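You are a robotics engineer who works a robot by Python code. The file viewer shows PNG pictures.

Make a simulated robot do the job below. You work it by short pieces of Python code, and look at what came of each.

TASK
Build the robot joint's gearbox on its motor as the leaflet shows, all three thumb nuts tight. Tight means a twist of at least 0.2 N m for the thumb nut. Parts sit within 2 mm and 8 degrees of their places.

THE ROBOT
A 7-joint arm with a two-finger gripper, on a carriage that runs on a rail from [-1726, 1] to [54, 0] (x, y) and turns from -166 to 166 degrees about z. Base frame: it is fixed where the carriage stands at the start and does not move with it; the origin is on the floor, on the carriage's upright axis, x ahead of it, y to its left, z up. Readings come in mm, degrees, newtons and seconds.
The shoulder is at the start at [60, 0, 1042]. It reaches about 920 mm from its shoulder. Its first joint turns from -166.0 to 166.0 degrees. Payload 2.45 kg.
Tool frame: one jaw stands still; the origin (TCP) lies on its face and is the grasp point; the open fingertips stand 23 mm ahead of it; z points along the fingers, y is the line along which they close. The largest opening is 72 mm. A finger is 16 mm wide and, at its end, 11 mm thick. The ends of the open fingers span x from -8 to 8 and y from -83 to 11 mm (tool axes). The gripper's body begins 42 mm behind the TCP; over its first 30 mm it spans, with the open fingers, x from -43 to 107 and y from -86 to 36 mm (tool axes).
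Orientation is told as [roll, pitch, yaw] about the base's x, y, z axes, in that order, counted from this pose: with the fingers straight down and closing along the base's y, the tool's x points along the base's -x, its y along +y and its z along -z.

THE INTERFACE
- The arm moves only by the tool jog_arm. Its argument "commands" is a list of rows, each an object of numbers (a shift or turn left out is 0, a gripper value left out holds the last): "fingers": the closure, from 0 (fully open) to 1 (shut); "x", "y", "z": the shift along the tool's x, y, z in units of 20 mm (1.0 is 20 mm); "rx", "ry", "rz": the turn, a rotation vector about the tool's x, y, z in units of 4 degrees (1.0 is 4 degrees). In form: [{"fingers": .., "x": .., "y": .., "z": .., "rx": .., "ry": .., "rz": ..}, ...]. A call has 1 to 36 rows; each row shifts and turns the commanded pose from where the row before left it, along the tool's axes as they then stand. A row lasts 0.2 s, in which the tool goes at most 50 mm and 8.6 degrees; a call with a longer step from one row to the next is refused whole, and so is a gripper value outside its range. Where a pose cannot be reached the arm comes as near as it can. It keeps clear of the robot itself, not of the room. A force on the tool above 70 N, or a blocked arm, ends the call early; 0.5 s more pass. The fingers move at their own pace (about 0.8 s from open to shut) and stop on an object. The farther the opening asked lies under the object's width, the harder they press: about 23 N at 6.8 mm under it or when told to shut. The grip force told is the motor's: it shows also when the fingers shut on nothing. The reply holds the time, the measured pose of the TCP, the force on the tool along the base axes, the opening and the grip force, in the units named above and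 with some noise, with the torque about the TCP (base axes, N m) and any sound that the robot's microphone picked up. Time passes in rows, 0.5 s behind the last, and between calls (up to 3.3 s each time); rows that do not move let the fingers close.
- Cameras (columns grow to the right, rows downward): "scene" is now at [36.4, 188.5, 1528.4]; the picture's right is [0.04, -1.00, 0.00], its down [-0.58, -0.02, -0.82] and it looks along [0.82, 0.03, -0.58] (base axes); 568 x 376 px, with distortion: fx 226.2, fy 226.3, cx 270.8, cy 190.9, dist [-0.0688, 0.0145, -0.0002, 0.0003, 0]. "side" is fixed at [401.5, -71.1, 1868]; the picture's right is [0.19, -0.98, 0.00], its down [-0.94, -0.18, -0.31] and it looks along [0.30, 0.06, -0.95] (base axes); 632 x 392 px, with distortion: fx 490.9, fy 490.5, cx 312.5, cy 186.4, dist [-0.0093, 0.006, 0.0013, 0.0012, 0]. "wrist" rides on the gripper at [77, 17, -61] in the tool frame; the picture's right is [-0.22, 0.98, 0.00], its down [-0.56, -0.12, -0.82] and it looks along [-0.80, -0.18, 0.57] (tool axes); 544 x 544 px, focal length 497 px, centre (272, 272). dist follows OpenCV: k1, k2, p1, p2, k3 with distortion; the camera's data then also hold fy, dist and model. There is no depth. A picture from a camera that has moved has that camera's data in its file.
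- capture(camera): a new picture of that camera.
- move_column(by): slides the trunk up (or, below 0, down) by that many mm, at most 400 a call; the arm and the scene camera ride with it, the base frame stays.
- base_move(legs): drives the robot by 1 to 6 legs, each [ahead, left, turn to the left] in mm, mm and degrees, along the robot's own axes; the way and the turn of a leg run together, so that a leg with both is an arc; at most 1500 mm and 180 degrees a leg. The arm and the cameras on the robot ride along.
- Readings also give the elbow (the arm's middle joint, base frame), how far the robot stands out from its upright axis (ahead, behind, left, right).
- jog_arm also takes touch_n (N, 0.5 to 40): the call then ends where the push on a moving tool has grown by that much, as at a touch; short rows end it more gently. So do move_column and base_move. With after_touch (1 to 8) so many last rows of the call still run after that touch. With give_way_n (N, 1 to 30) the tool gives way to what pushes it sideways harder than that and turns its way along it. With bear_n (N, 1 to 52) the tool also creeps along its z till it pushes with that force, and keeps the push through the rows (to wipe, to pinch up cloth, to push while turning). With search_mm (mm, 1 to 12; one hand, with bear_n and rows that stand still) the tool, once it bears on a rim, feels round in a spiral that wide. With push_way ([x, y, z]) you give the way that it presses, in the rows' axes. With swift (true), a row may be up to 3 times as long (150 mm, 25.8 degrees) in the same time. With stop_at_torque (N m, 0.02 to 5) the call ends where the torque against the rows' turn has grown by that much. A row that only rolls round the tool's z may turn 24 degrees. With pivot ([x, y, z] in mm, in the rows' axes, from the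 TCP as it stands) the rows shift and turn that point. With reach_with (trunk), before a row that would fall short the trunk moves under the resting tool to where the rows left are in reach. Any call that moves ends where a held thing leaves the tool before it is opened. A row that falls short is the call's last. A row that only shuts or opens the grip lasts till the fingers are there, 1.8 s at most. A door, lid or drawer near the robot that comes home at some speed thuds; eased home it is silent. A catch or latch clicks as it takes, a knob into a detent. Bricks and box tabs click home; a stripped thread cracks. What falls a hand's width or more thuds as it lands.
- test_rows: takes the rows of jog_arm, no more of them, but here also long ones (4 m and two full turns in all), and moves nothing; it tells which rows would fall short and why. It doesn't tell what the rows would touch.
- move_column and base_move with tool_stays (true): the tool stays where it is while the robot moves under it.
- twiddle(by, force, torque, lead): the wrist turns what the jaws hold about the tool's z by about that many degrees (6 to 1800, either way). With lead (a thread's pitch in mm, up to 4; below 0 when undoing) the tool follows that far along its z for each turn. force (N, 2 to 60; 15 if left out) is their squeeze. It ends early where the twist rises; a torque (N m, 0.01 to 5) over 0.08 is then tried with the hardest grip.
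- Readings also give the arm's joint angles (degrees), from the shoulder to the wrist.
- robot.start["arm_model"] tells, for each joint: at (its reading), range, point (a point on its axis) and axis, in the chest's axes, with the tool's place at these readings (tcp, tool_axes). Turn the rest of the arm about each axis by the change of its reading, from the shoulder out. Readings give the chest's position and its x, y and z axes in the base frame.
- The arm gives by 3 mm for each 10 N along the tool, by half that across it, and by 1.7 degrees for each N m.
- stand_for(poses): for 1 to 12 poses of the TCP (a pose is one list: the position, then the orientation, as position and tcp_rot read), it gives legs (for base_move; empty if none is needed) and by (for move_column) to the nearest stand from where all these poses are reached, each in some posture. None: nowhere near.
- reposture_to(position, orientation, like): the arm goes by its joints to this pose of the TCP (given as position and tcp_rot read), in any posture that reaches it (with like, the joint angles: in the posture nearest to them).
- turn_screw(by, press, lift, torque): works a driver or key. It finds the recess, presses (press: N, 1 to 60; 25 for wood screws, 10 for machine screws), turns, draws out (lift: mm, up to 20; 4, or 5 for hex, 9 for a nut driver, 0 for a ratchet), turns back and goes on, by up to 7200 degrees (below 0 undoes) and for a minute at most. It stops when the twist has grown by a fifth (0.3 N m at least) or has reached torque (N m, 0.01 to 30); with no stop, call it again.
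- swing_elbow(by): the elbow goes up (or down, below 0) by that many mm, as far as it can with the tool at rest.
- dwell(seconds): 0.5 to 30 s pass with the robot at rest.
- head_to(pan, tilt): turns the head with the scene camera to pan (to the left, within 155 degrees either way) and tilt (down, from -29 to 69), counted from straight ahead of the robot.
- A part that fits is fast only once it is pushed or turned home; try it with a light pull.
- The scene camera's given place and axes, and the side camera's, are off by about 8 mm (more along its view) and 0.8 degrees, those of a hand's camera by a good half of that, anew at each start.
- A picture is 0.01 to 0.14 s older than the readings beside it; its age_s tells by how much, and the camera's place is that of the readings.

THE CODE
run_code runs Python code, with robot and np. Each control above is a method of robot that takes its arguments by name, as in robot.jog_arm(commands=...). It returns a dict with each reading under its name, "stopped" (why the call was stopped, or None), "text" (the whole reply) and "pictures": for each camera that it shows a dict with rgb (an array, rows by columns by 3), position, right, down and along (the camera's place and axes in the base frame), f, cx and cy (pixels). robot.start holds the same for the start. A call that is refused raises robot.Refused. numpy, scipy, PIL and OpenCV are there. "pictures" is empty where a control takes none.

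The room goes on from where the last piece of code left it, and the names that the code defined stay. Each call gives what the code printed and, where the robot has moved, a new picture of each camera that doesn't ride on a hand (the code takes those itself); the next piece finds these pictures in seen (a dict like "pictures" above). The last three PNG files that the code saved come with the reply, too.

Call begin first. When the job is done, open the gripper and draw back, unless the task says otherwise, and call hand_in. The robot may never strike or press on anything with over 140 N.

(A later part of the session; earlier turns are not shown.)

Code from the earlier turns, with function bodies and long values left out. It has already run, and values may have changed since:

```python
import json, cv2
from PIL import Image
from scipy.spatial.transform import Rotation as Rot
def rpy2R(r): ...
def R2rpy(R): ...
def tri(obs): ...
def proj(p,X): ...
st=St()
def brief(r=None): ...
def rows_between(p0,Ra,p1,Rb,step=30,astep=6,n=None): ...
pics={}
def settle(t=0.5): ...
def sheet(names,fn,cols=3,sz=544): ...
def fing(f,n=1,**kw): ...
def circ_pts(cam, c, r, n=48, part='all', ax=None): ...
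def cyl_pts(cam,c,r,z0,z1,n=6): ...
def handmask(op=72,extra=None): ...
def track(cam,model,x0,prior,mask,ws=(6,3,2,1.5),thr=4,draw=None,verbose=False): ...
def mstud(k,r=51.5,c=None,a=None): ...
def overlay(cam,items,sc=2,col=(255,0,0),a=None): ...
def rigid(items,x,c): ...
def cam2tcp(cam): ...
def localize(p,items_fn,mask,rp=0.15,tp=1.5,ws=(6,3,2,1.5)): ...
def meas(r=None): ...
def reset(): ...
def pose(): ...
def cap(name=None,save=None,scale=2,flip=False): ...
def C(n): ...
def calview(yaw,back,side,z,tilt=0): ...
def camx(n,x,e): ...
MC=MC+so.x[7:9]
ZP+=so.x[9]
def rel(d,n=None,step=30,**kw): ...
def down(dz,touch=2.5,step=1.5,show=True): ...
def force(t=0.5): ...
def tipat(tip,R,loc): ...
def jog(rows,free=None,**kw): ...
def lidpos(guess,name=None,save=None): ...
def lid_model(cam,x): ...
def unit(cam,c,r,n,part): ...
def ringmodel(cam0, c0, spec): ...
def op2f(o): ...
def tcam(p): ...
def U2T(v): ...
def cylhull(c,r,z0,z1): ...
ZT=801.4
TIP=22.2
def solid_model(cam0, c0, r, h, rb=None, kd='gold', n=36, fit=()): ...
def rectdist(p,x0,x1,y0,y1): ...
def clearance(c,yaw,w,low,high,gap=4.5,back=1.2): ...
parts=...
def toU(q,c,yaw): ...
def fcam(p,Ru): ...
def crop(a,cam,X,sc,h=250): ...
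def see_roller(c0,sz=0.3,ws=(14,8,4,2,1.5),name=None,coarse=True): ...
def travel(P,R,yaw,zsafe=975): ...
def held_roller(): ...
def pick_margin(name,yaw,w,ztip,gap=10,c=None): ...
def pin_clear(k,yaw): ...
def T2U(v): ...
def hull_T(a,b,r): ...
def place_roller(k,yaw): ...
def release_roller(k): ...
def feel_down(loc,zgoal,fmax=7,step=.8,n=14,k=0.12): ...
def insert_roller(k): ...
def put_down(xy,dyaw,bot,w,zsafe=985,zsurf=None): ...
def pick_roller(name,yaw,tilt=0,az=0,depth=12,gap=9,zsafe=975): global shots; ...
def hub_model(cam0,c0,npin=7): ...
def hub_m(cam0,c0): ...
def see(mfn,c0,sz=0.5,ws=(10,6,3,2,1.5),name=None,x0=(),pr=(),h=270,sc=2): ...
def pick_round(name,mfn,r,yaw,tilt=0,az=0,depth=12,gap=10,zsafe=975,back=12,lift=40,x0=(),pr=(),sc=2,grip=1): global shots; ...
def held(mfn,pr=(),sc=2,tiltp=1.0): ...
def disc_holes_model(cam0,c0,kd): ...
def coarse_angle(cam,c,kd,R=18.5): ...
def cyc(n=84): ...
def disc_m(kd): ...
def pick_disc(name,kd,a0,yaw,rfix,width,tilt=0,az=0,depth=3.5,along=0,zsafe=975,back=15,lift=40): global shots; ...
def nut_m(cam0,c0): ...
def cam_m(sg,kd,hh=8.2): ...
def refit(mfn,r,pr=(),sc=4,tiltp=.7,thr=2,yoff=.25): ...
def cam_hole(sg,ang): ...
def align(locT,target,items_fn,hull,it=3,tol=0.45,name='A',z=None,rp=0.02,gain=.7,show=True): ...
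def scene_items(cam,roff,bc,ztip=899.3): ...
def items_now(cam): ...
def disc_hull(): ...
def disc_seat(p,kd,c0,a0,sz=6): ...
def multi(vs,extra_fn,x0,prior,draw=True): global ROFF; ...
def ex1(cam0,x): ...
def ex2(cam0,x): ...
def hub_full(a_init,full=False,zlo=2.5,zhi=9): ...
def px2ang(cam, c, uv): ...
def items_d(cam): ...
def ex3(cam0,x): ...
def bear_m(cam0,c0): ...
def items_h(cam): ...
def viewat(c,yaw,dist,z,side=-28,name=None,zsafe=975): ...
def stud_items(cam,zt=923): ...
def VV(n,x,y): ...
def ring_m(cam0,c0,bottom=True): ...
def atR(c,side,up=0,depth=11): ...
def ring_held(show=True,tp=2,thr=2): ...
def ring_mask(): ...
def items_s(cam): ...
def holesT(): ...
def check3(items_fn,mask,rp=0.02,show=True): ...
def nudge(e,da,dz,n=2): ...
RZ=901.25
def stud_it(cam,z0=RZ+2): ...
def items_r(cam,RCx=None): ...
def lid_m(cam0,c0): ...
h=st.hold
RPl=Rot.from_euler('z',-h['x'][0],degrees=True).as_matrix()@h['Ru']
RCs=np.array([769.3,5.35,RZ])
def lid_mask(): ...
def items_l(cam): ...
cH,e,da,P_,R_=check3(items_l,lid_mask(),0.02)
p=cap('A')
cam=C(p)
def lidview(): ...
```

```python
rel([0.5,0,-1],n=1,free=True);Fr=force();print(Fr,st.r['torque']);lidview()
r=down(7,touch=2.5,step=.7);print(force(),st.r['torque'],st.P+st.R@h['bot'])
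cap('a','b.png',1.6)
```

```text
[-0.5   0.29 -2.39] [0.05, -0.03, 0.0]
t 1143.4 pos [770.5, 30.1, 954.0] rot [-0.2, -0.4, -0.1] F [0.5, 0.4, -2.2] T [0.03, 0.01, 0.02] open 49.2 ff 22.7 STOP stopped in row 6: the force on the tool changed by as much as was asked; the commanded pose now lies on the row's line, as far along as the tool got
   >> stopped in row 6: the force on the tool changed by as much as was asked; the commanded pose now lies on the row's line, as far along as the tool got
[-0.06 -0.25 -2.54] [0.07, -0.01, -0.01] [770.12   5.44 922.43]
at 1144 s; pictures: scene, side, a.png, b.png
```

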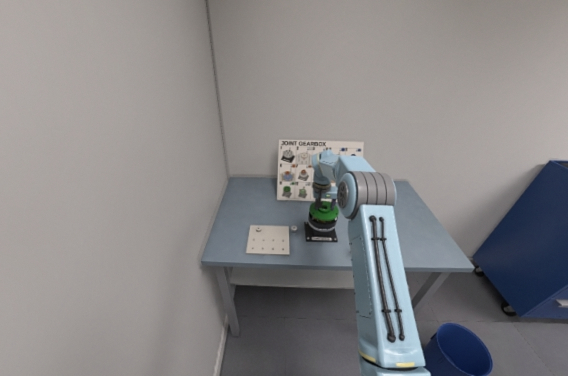

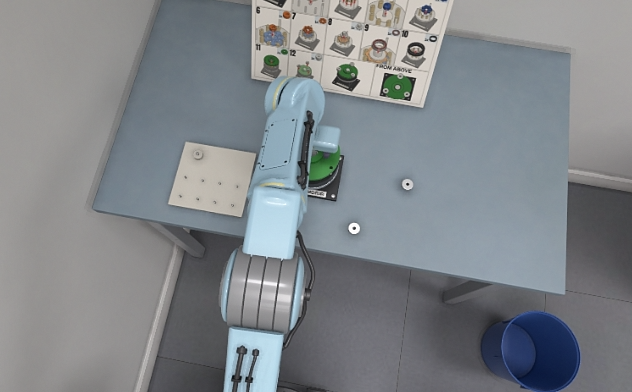

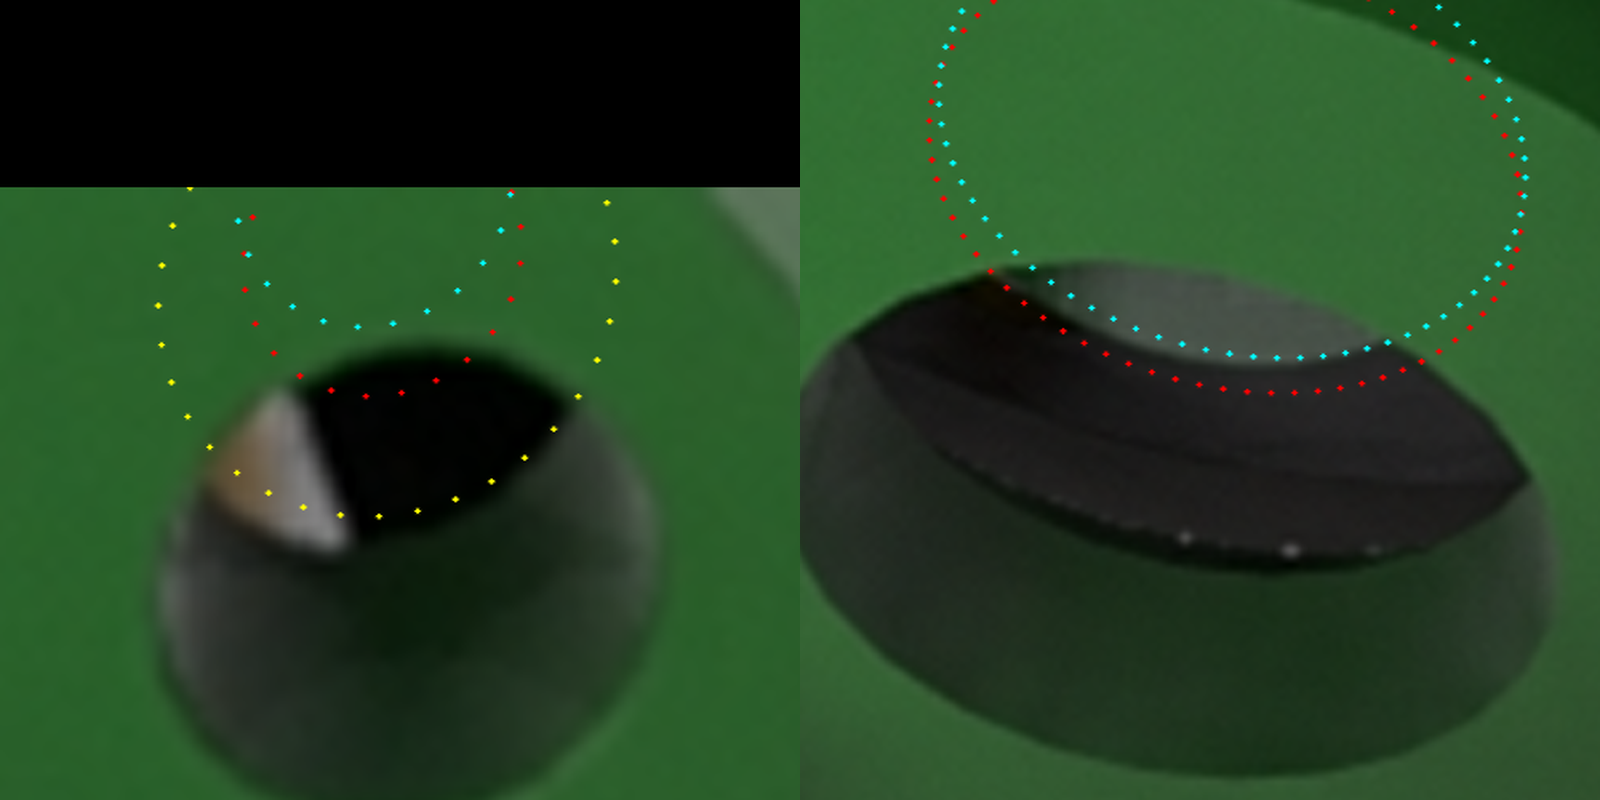

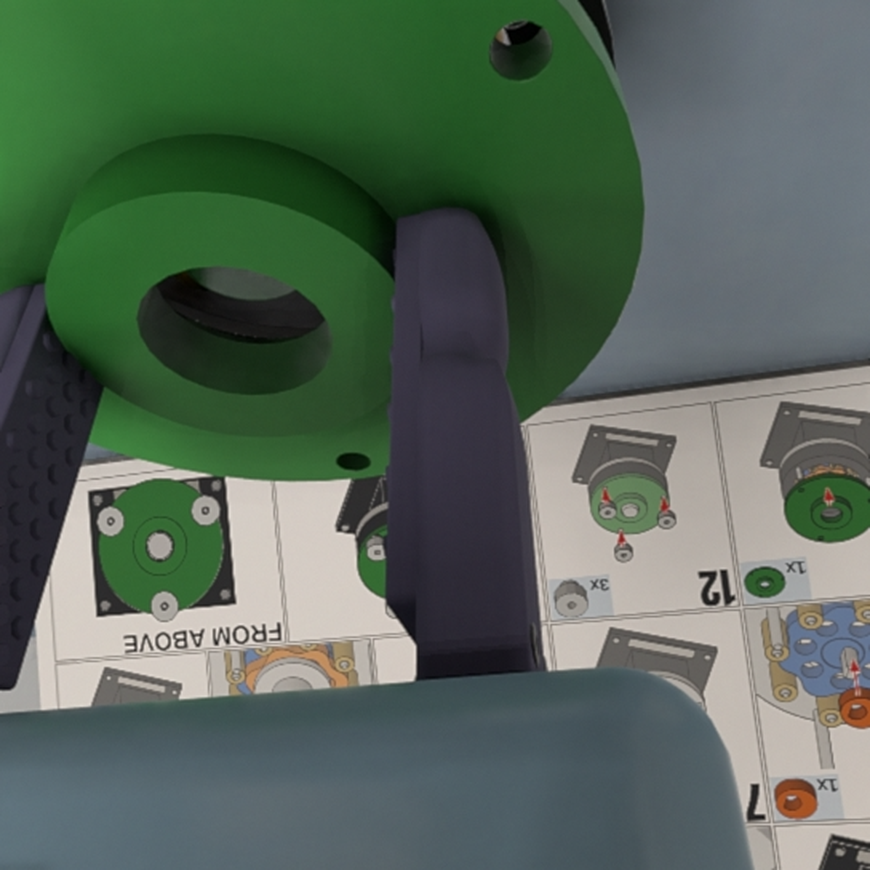

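```python
lidview();print(meas()[0]+st.R@h['bot'])
```

```text
[770.12   5.44 922.48]
at 1144 s; pictures: a.png
```

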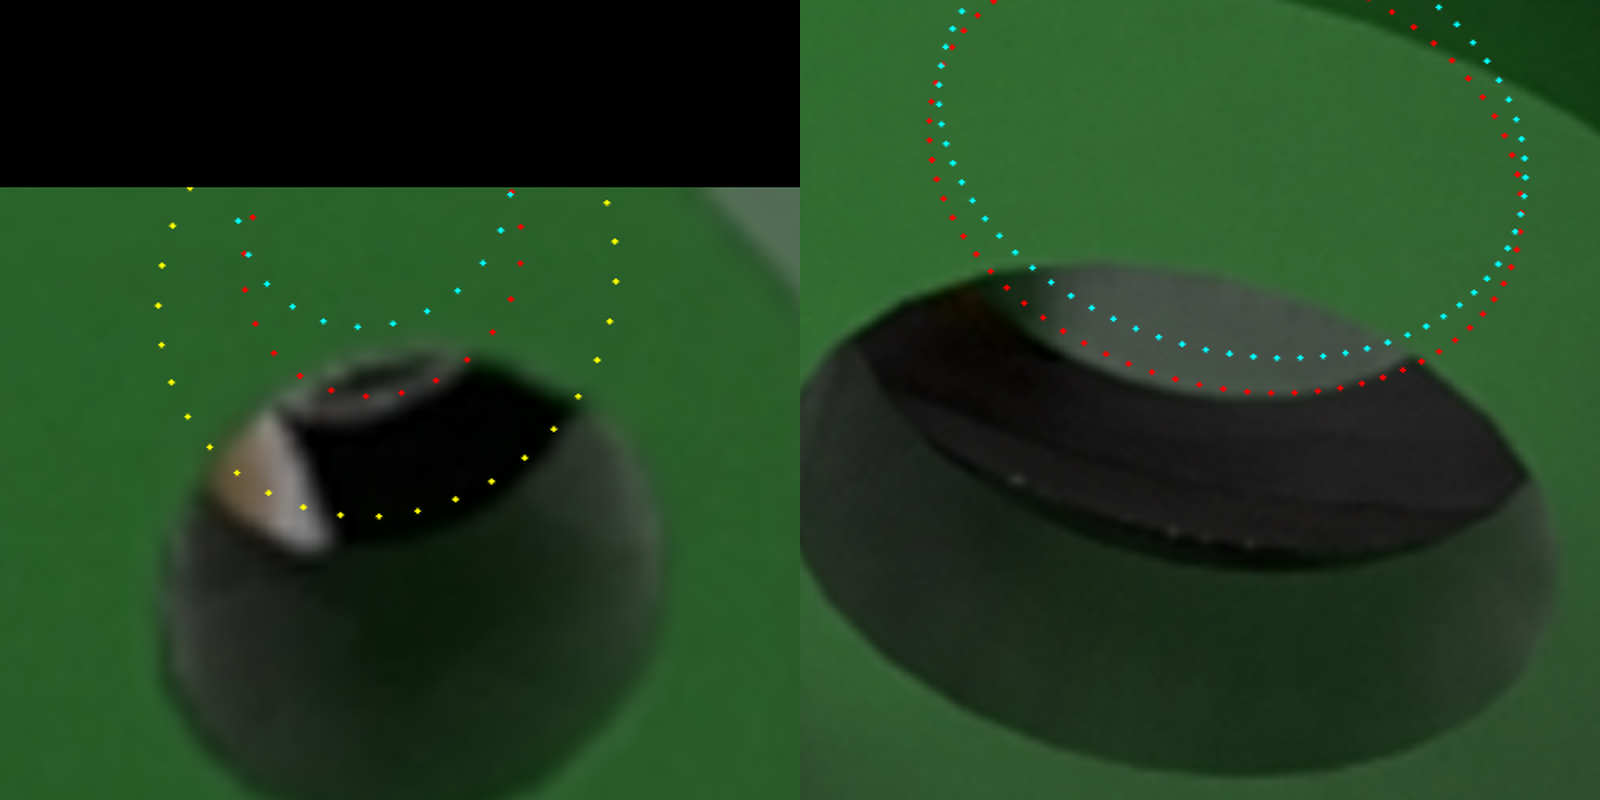

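```python
rel([-0.8,-0.4,0.2],n=1,free=True);print(force(),st.r['torque'],meas()[0]+st.R@h['bot']);lidview()
r=down(4,touch=3,step=.6);print(force(),st.r['torque'],st.P+st.R@h['bot'])
cap('a','b.png',1.6)
```

```text
[-0.01 -0.2  -2.01] [0.08, 0.01, -0.02] [769.41   5.32 923.17]
t 1146.5 pos [769.3, 31.1, 950.9] rot [-0.2, -0.3, -0.1] F [0.8, 0.0, -2.4] T [0.04, 0.03, 0.01] open 49.2 ff 23.3  
[ 0.15  0.12 -2.28] [0.07, -0.02, 0.01] [769.36   5.19 919.08]
at 1147 s; pictures: scene, side, a.png, b.png
```

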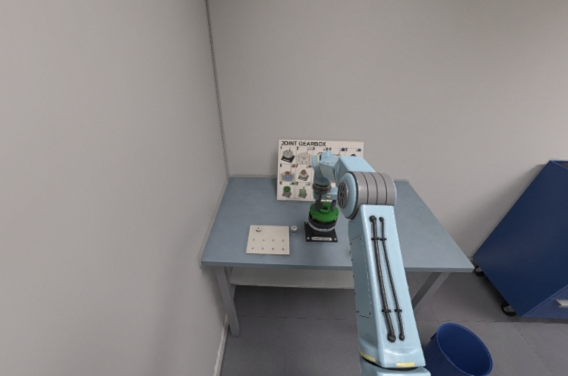

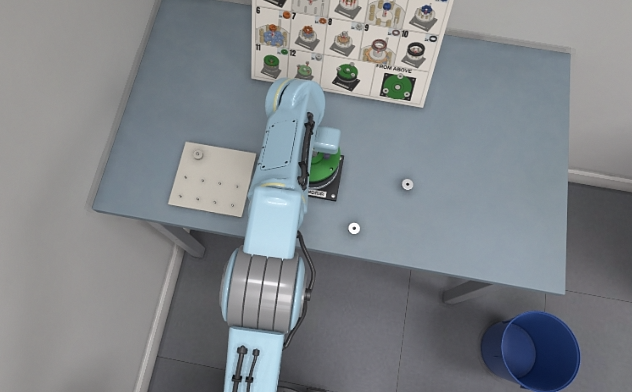

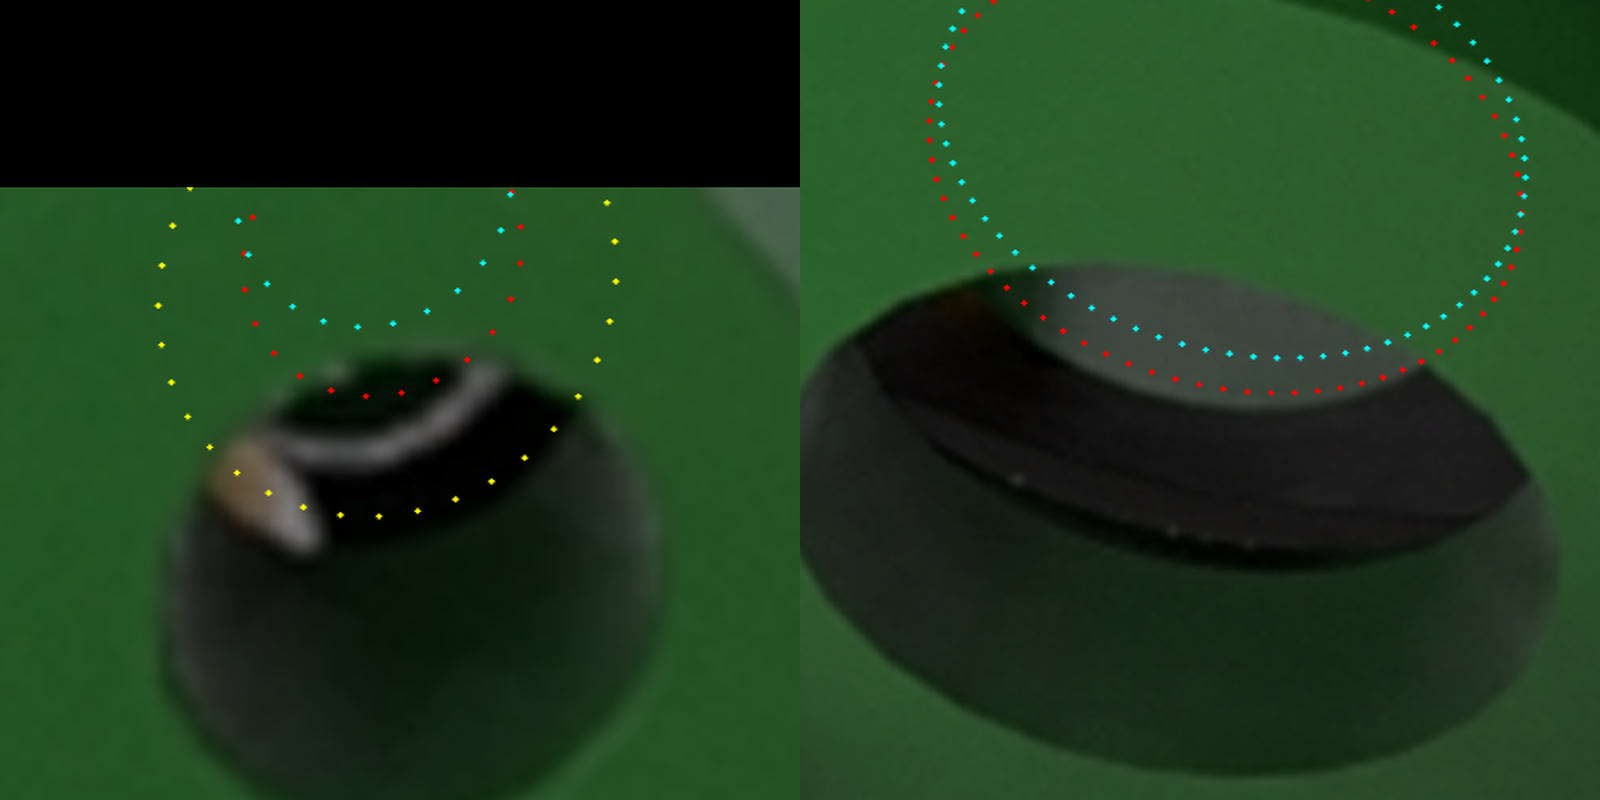

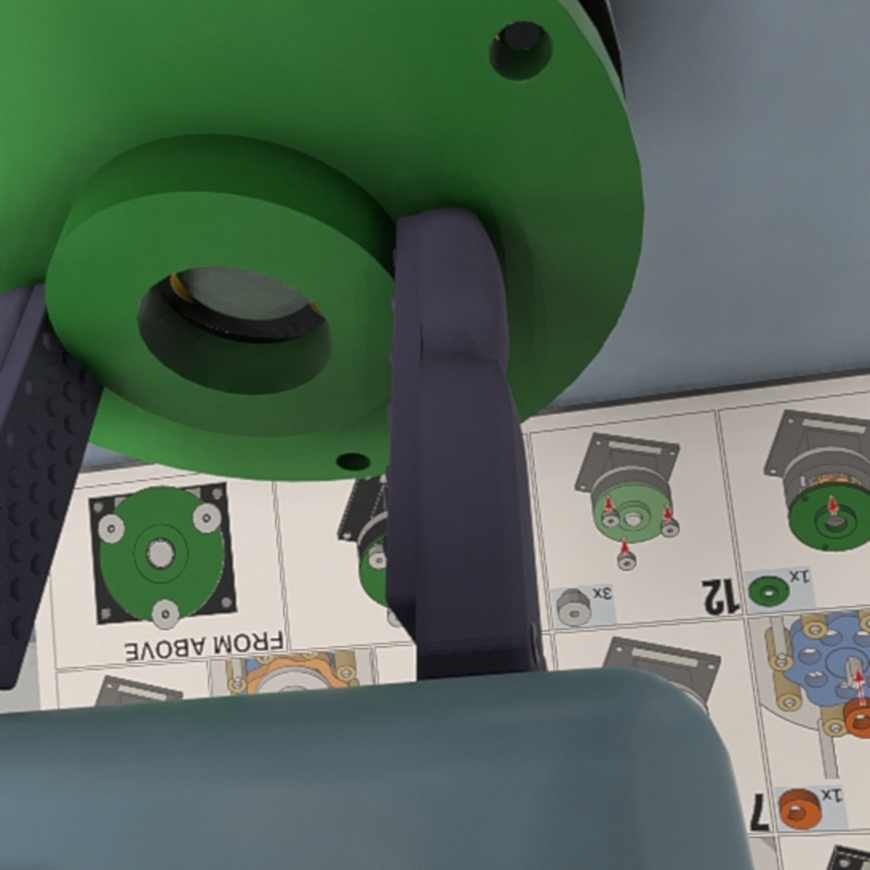

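```python
rel([-0.2,-0.3,-0.5],n=1,free=True)
r=down(19.5,touch=4,step=.8);print(force(),st.r['torque'],st.P+st.R@h['bot'])
cap('a','b.png',1.6)
```

```text
t 1153.0 pos [767.7, 28.7, 933.3] rot [-0.2, -0.3, -0.1] F [0.6, 0.0, -2.3] T [0.09, -0.04, 0.0] open 49.2 ff 22.6 STOP stopped in row 25: the force on the tool changed by as much as was asked; the commanded pose now lies on the row's line, as far along as the tool got
   >> stopped in row 25: the force on the tool changed by as much as was asked; the commanded pose now lies on the row's line, as far along as the tool got
[ 0.05  0.06 -2.25] [0.05, 0.0, 0.0] [768.25   4.08 901.52]
at 1153 s; pictures: scene, side, b.png
```

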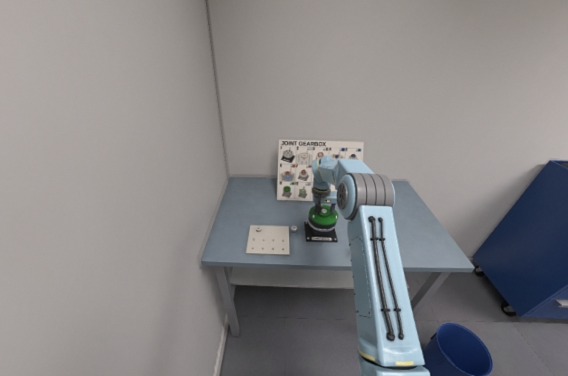

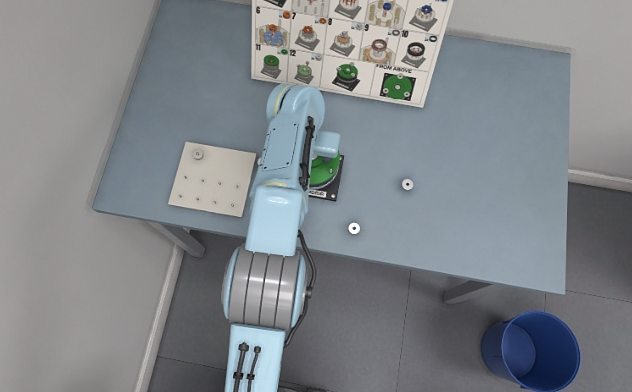

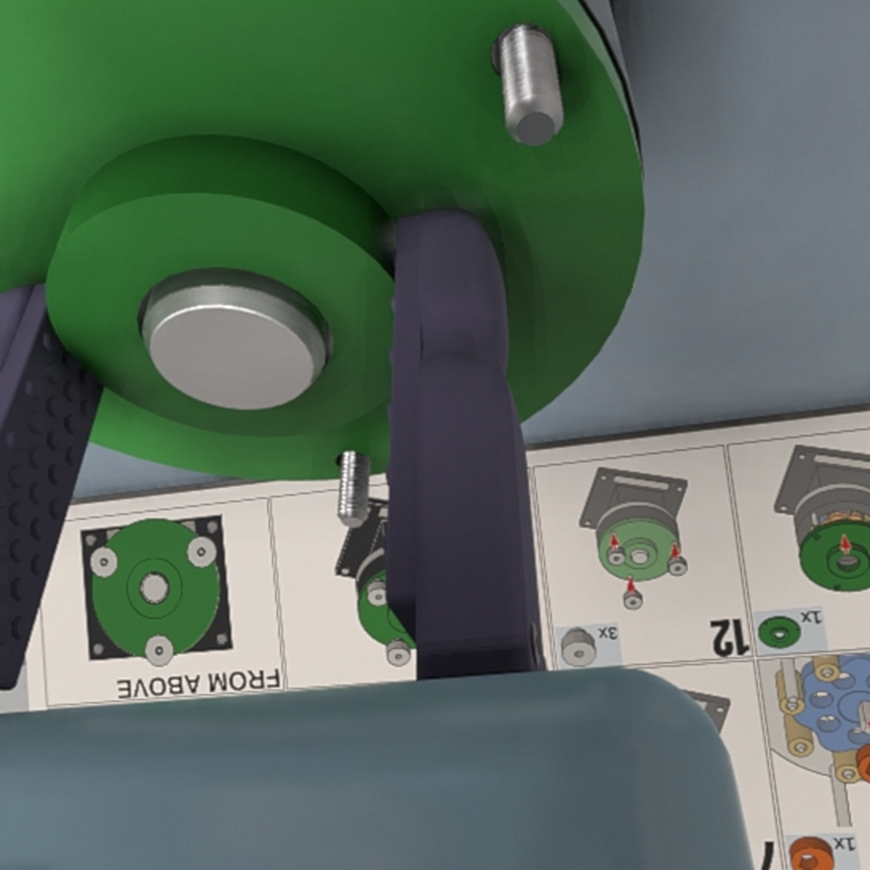

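```python
rel([0,0,-3],n=3,free=True);print(force(),st.r['torque'],meas()[0]+st.R@h['bot'])
rel([0,0,1.8],n=2,free=True);print(force())
fing(op2f(57),3);reset();rel(st.R[:,1]*2,n=2);r=rel([0,0,45],step=8);brief()
fing(0,1)
viewat(MC,-5,75,965,-35,'Y1',zsafe=970)
viewat(MC,-65,65,965,-35,'Y2',zsafe=965)
LZ=908.5
def items_f(cam):
    return [(*circ_pts(cam,[*MC,ZP],57.5,140,'near'),'gray',1)]+stud_it(cam,LZ+1.5)
ims=[]
for n in['Y1','Y2']:
    cam=C(n);cc=cam2tcp(cam)[0];base=items_f(cam);m0=lid_m(cam,[*MC,920]);tn,dn=unit(cam,[*MC,0],57.5,140,'near')
    def m(cam,x):
        its=base+m0(cam,[x[6],x[7],x[8],0])[:1]+m0(cam,[x[6],x[7],x[8],0])[2:3]+[(np.array([x[6],x[7],x[9]])+dn*57.5,tn,dn,'green',-1)]
        return rigid(its,x[:6],cc)
    x,info=track(cam,m,[0]*6+[*MC,919.8,901.3],[1.]*3+[.1]*3+[.5,.5,1,1],handmask(),ws=(6,3,2,1.5),thr=2);print(x[:6],x[6:],info['inl'],info['n'])
    ims.append(overlay(cam,m(cam,x))[0:900,0:900])
sheet(ims,'a.png',2,900)
```

```text
[-0.87 -0.49  3.61] [0.15, -0.03, 0.05] [768.3    4.04 901.57]
[-0.6  -0.29  0.97]
t 1158.8 pos [769.1, 31.2, 978.0] rot [-0.3, -0.4, 0.0] F [-0.6, -0.9, 0.6] T [-0.01, -0.03, 0.0] open 57.2 ff 0.0  
[ 0.52  2.17  1.32  0.02  0.01 -0.84] [768.85   3.65 919.85 901.09] 207 211
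[ 0.57  0.77  1.3  -0.   -0.03 -0.01] [768.81   3.74 920.13 901.07] 248 260
at 1165 s; pictures: scene, side, a.png
```

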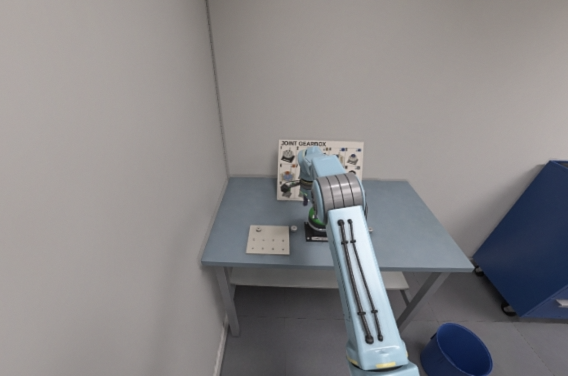

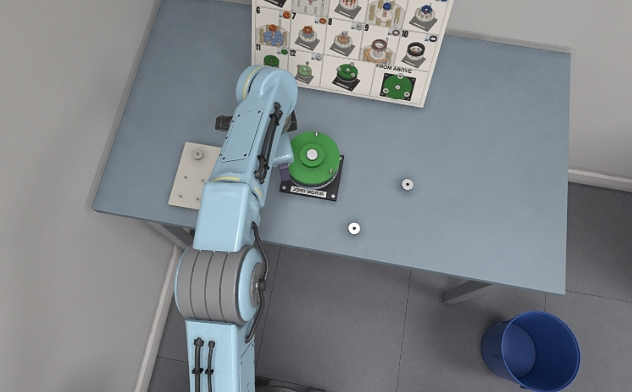

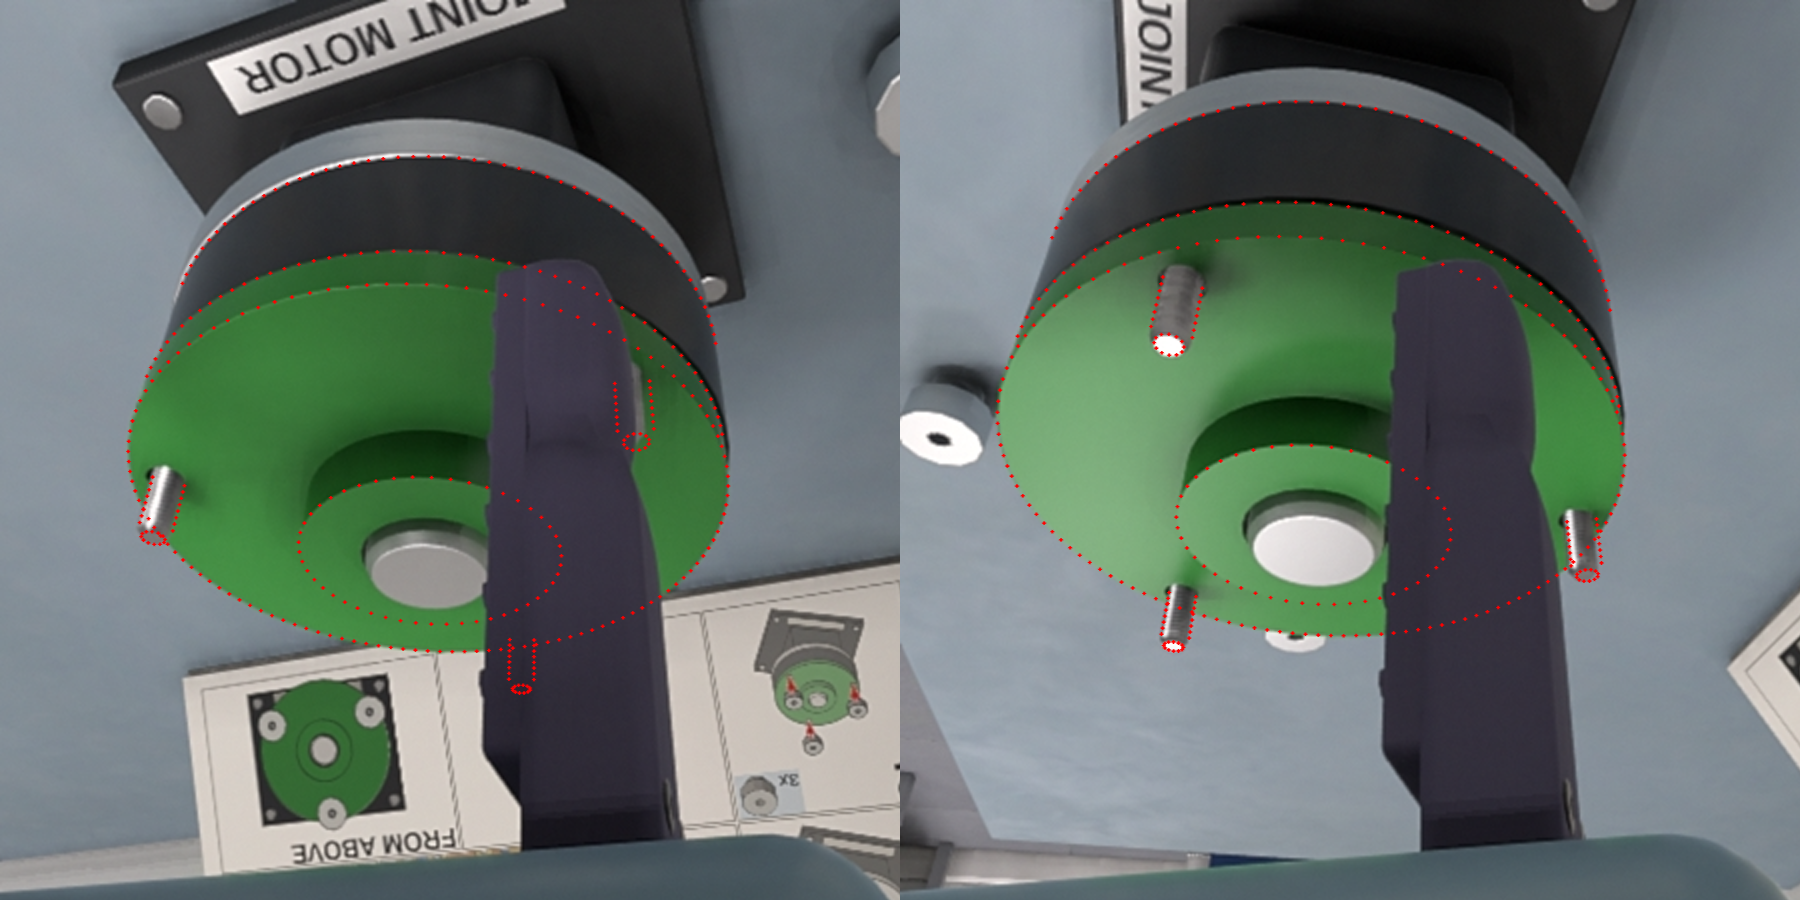

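```python
def nutpose(k,yaw,ztop,depth=8):
    R=rpy2R([0,0,yaw]);return np.array([*mstud(k),ztop-depth+TIP])+R[:,1]*12,R
for k in range(3):
  for z in (945,930):
    rows=[];P,R=pose();
    for yaw in (-65,-150,-90,-30,30,90,140):
        P1,R1=nutpose(k,yaw,z);rows+=rows_between(P,R,P1,R1,n=4);P,R=P1,R1
    t=robot.test_rows(commands=rows);print(k,z,t['text'][:300])
R=rpy2R([0,0,6])
travel(np.array([655.4,-108,838])+R[:,0]*35+R[:,1]*32,R,6,zsafe=975);settle()
p=cap('N1');cam=C(p);m=nut_m(cam,np.array([655.4,-108,822.2]))
x,info=track(cam,m,[655.4,-108,822.2,6,12.2],[2,2,.3,5,.5],handmask(),ws=(8,5,3,2,1.5));print(x,info['inl'],info['n'])
its=m(cam,x)+[(*circ_pts(cam,[x[0],x[1],x[2]-12],12.4,40,'near'),'gray',0),(*circ_pts(cam,[x[0],x[1],ZT],7,40,'near'),'gray',0)]
Image.fromarray(crop(overlay(cam,its,5),cam,x[:3]-[0,0,8],5,400)).save('a.png')
```

```text
0 945 every row is in reach
0 930 every row is in reach
1 945 every row is in reach
1 930 every row is in reach
2 945 every row is in reach
2 930 every row is in reach
[ 655.37 -107.51  822.14    4.55   12.44] 62 63
at 1170 s; pictures: scene, side, a.png
```

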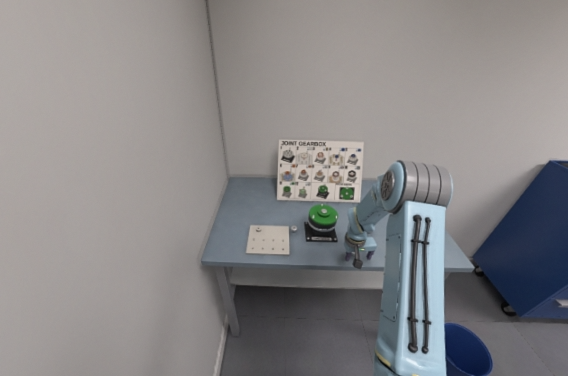

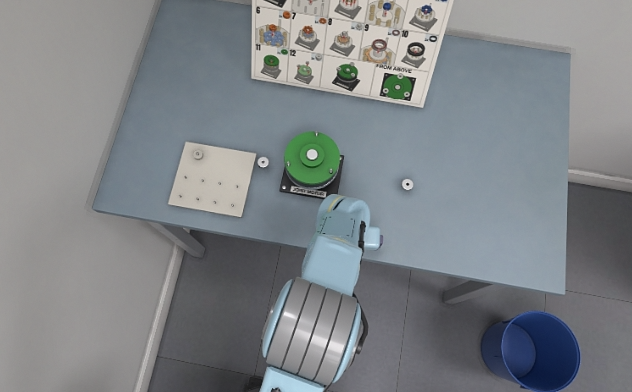

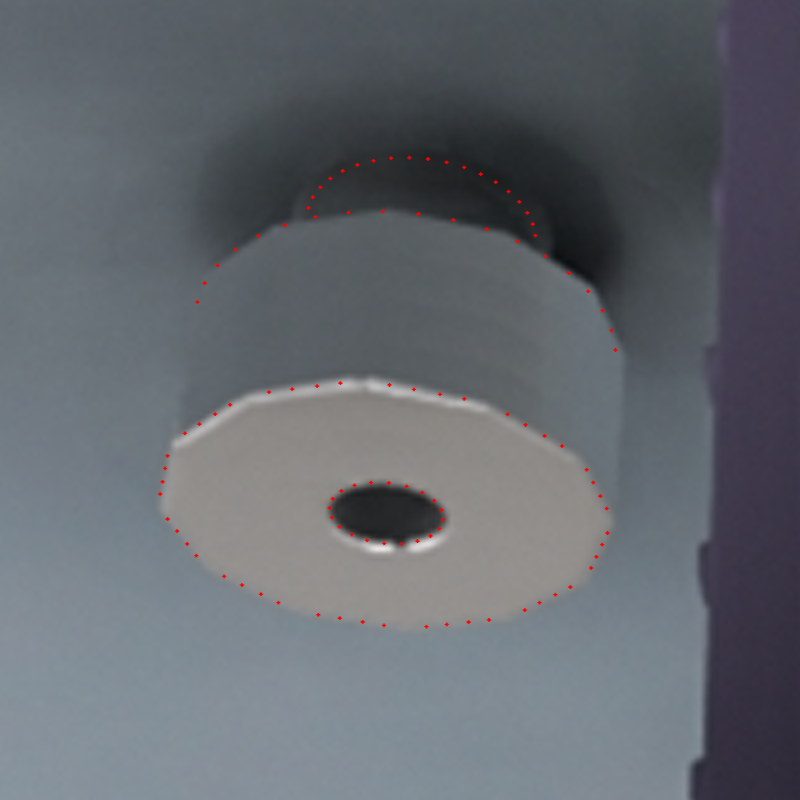

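```python
NR=12.3
parts['n2']=([655.4,-107.6],13,822.15)
x=pick_round('n2',nut_m,12.3,4.6,depth=8,gap=10,zsafe=850,back=12,lift=40,x0=[4.6],pr=[3],sc=4)
refit(nut_m,12.3,pr=[2],sc=5)
print(st.hold)
```

```text
seen [ 653.75 -107.47  823.03    4.86] 65 / 65 in tool [-10.37 -19.04  37.32]
  seen [ 654.32 -107.61  823.48    4.6 ] 55 / 57 in tool [ -0.53 -15.91  13.72]
t 1179.2 pos [654.3, -95.7, 838.2] rot [0.1, 0.1, 4.3] F [-0.2, 0.1, 0.1] T [0.01, 0.01, -0.04] open 24.2 ff 23.1  
  weight [-0.14 -0.24  0.19]
  held [ 0.21  0.87 -0.13 -0.39  0.34  3.03] 35 / 35 top [ -0.05 -11.43  14.34] bottom [ -0.21 -11.31  36.43] open 24.2
  held [ 0.23  0.52 -0.24 -0.43  0.22  3.73] 49 / 49 top [ -0.28 -11.53  14.59] open 24.2
{'Ru': array([[-1.  , -0.08, -0.  ],
       [-0.08,  1.  ,  0.  ],
       [ 0.  ,  0.  , -1.  ]]), 'yaw': 4.6, 'top': array([  0.83, -12.27, -14.22]), 'x': array([3.73]), 'height': np.float64(22.083575335961996), 'topT': array([ -0.28, -11.53,  14.59]), 'bot': array([ -0.45, -11.45,  36.67]), 'Rr': array([[ 1.  , -0.  , -0.01],
       [-0.  ,  1.  , -0.  ],
       [ 0.01,  0.  ,  1.  ]])}
at 1182 s; pictures: scene, side, a.png
```

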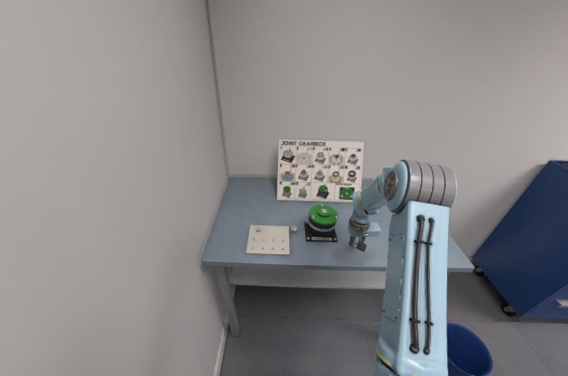

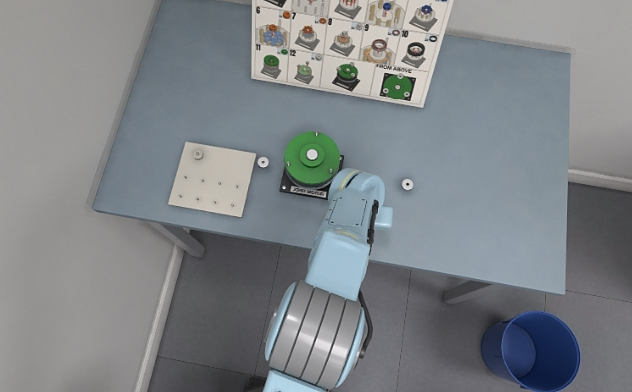

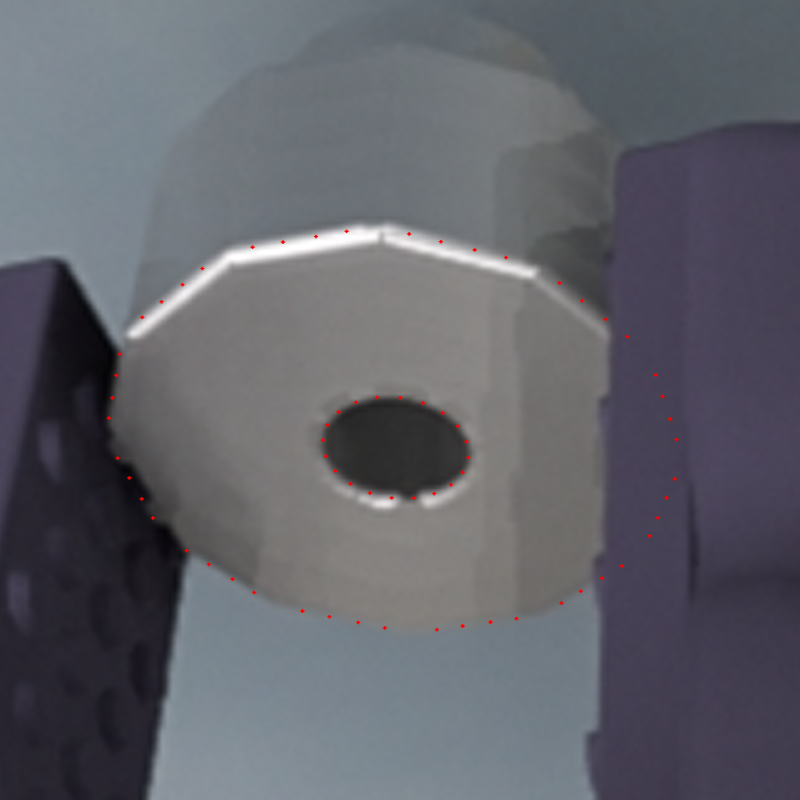

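```python
rel([0,0,-35],step=10);r=down(7,touch=2.5,step=.6);print(force(),st.P)
fing(op2f(31),2);rel(st.R[:,1]*3,n=2);rel([0,0,0.01]);settle()
# two views of the standing nut for its true size
Pn=st.P.copy();obs=[]
for yaw in(4.6,64.6,-55.4):
    R=rpy2R([0,0,yaw]);c=np.array([655.4,-107.6,822.2])
    fing(op2f(50));travel(c+[0,0,TIP+8]+R[:,1]*22+R[:,0]*5,R,yaw,zsafe=852);settle();p=cap();cam=C(p)
    m=nut_m(cam,c);x,info=track(cam,m,[*c,4.6,12.45],[2,2,.01,5,.5],handmask(st.r['opening']),ws=(8,5,3,2,1.5));print(x,info['inl'],info['n'])
    obs.append((cam,*proj(cam,x[:3])[0],x[4]/np.linalg.norm(x[:3]-cam['position'])))
X,e=tri([o[:3] for o in obs]);print(X,e,[o[3]*np.linalg.norm(X-o[0]['position']) for o in obs])
```

```text
t 1185.9 pos [652.9, -94.7, 838.7] rot [0.1, 0.1, 4.3] F [-0.2, -0.1, 0.2] T [0.0, 0.01, -0.02] open 23.6 ff 23.2 STOP stopped in row 10: the force on the tool changed by as much as was asked; the commanded pose now lies on the row's line, as far along as the tool got
   >> stopped in row 10: the force on the tool changed by as much as was asked; the commanded pose now lies on the row's line, as far along as the tool got
[-0.01  0.12  0.46] [653.15 -94.87 838.37]
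[ 656.35 -107.35  822.2     1.75   12.59] 67 67
[ 656.21 -106.45  822.2     2.45   12.67] 56 57
[ 655.47 -107.12  822.2     1.69   12.14] 55 68
[ 655.57 -106.87  822.85] [0.24 0.1  0.31] [np.float64(12.479861716263402), np.float64(12.57221569961251), np.float64(12.082922327861414)]
at 1201 s; pictures: scene, side
```

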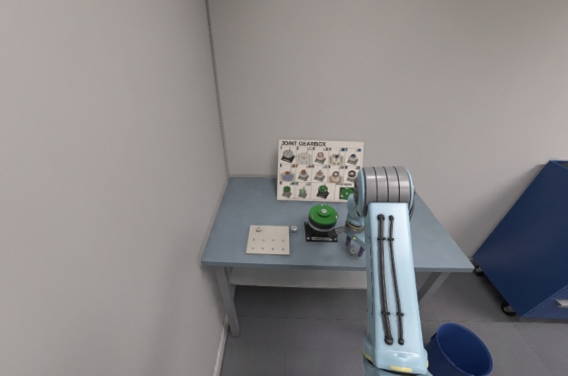

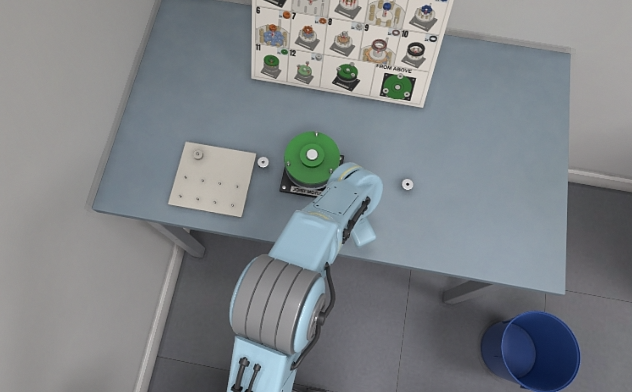

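```python
NR=12.5
parts['n2']=([655.6,-106.9],13,822.6)
x=pick_round('n2',nut_m,12.5,2,depth=8,gap=10,zsafe=852,back=12,lift=40,x0=[2],pr=[3],sc=4)
st.hold['height']=21.1
refit(nut_m,12.5,pr=[2],sc=5,yoff=.65)
print(st.hold)
```

```text
seen [ 655.23 -107.18  822.82    2.13] 64 / 66 in tool [-11.62 -19.77  37.98]
  seen [ 655.45 -106.59  822.52    2.14] 57 / 58 in tool [ -0.13 -15.52  14.55]
t 1210.5 pos [655.3, -93.2, 837.4] rot [0.0, 0.0, 2.0] F [-0.2, -1.0, 0.4] T [0.03, 0.0, 0.01] open 23.8 ff 22.7  
  weight [ 0.05 -0.46 -0.26]
  held [-0.12  0.57 -0.14 -0.03  0.22  0.83] 35 / 35 top [  0.12 -11.93  14.34] bottom [  0.11 -11.85  35.46] open 23.8
  held [ 0.17 -0.1  -0.17 -0.04  0.09  1.13] 51 / 51 top [ -0.05 -11.95  14.5 ] open 23.8
{'Ru': array([[-1.  , -0.03,  0.  ],
       [-0.03,  1.  ,  0.  ],
       [-0.  ,  0.  , -1.  ]]), 'yaw': 2, 'top': array([  0.44, -12.49, -14.2 ]), 'x': array([1.13]), 'height': 21.1, 'topT': array([ -0.05, -11.95,  14.5 ]), 'bot': array([ -0.07, -11.92,  35.6 ]), 'Rr': array([[ 1., -0., -0.],
       [-0.,  1., -0.],
       [ 0.,  0.,  1.]])}
at 1213 s; pictures: scene, side, a.png
```

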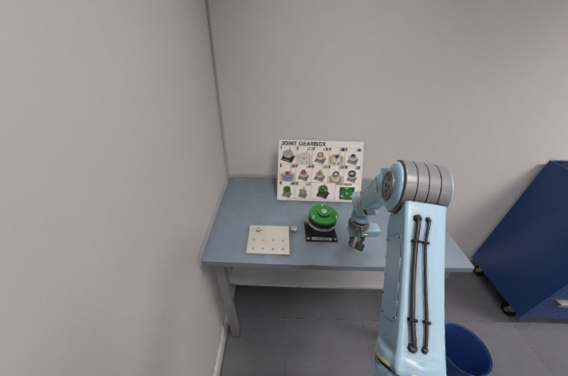

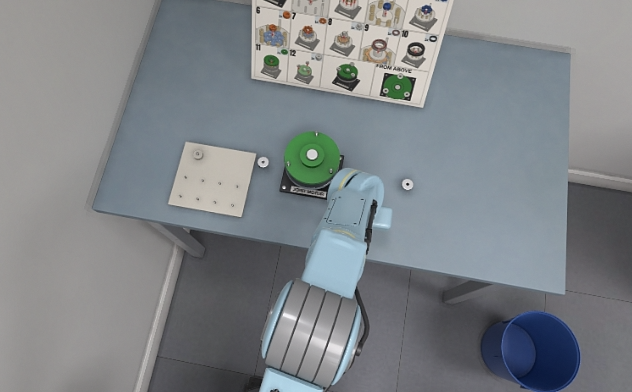

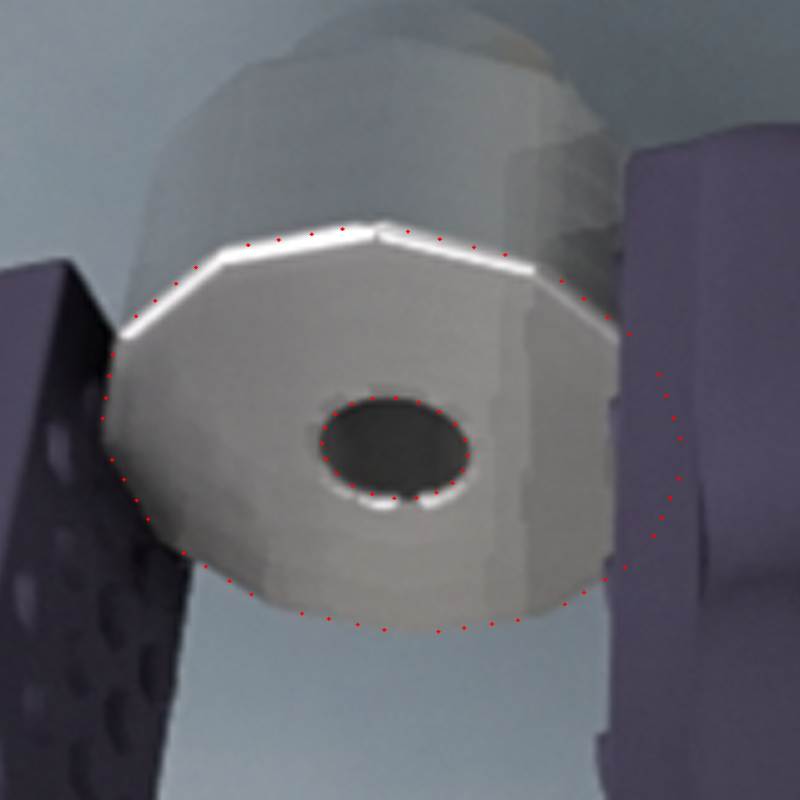

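```python
LC=np.array([768.9,4.2,920.0])
def items_L(cam):
    its=lid_m(cam,LC)(cam,[*LC,0]);return [its[0],its[2],(*circ_pts(cam,[*LC[:2],901.2],57.5,140,'near'),'green',-1)]
def stud_fit(c2,k,mask,zp=.01):
    s0=mstud(k);P0,t0,d0=cyl_pts(c2,s0,2.9,910.5,920.5,10);P1,t1,d1=circ_pts(c2,[*s0,923],2.05,16)
    def m(cam,x): return [(P0+[x[0],x[1],0],t0,d0,'green',1),(P1+x,t1,d1,'rgb',0)]
    x,info=track(c2,m,[0,0,0],[.7,.7,zp],mask,ws=(4,3,2,1.5),thr=3)
    return x,info,m(c2,x)
for n in['Y1','Y2']:
    c2,x,info=localize(pics[n],items_L,handmask(),rp=0.03);print(n,x,info['inl'],info['n'])
    for k in range(3):
        x,info,_=stud_fit(c2,k,handmask());print('   ',k,x,info['inl'],info['n'])
h=st.hold
def nut_hull(): 
    h=st.hold;return hull_T(h['topT'],h['topT']+[0,0,12],13.2)+hull_T(h['topT'],h['bot'],8.5)
Rn=rpy2R([0,0,0])
travel(np.array([*mstud(2),935])-Rn@h['bot'],Rn,0,zsafe=985)
def nut_look(k,show=True):
    h=st.hold;settle();p=cap('A');mask=handmask(st.r['opening'],nut_hull())
    c2,x,info=localize(p,items_L,mask,rp=0.02);P,R=cam2tcp(c2);Q=P+R@h['bot']
    xs,i2,its=stud_fit(c2,k,mask)
    print('  nut bottom',Q,'nominal err',mstud(k)-Q[:2],'stud offset',xs,i2['inl'],i2['n'],'corr',x,info['inl'],info['n'],'rpy',R2rpy(R))
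    if show:
        Image.fromarray(overlay(c2,items_L(c2)+its)).save('b.png')
        Image.fromarray(crop(overlay(c2,its,6),c2,[*mstud(k),925],6,400)).save('a.png')
    return Q,xs
Q,xs=nut_look(2)
```

```text
Y1 [-0.14  0.59  1.13  0.    0.    0.  ] 122 122
    0 [0. 0. 0.] 0 0
    1 [-0.  0.  0.] 0 7
    2 [-0.59  0.61 -0.  ] 27 29
Y2 [ 0.47  0.5   1.13 -0.18 -0.01  0.  ] 133 135
    0 [-0.66  0.22 -0.  ] 14 14
    1 [0.07 0.07 0.  ] 34 34
    2 [-0.03  0.88 -0.  ] 24 24
  nut bottom [744.16 -39.05 934.42] nominal err [-0.67 -0.71] stud offset [-0.29  0.08  0.  ] 15 26 corr [-0.12 -0.37  1.29  0.   -0.   -0.  ] 56 57 rpy [-0.    0.07  0.01]
at 1217 s; pictures: scene, side, b.png, a.png
```

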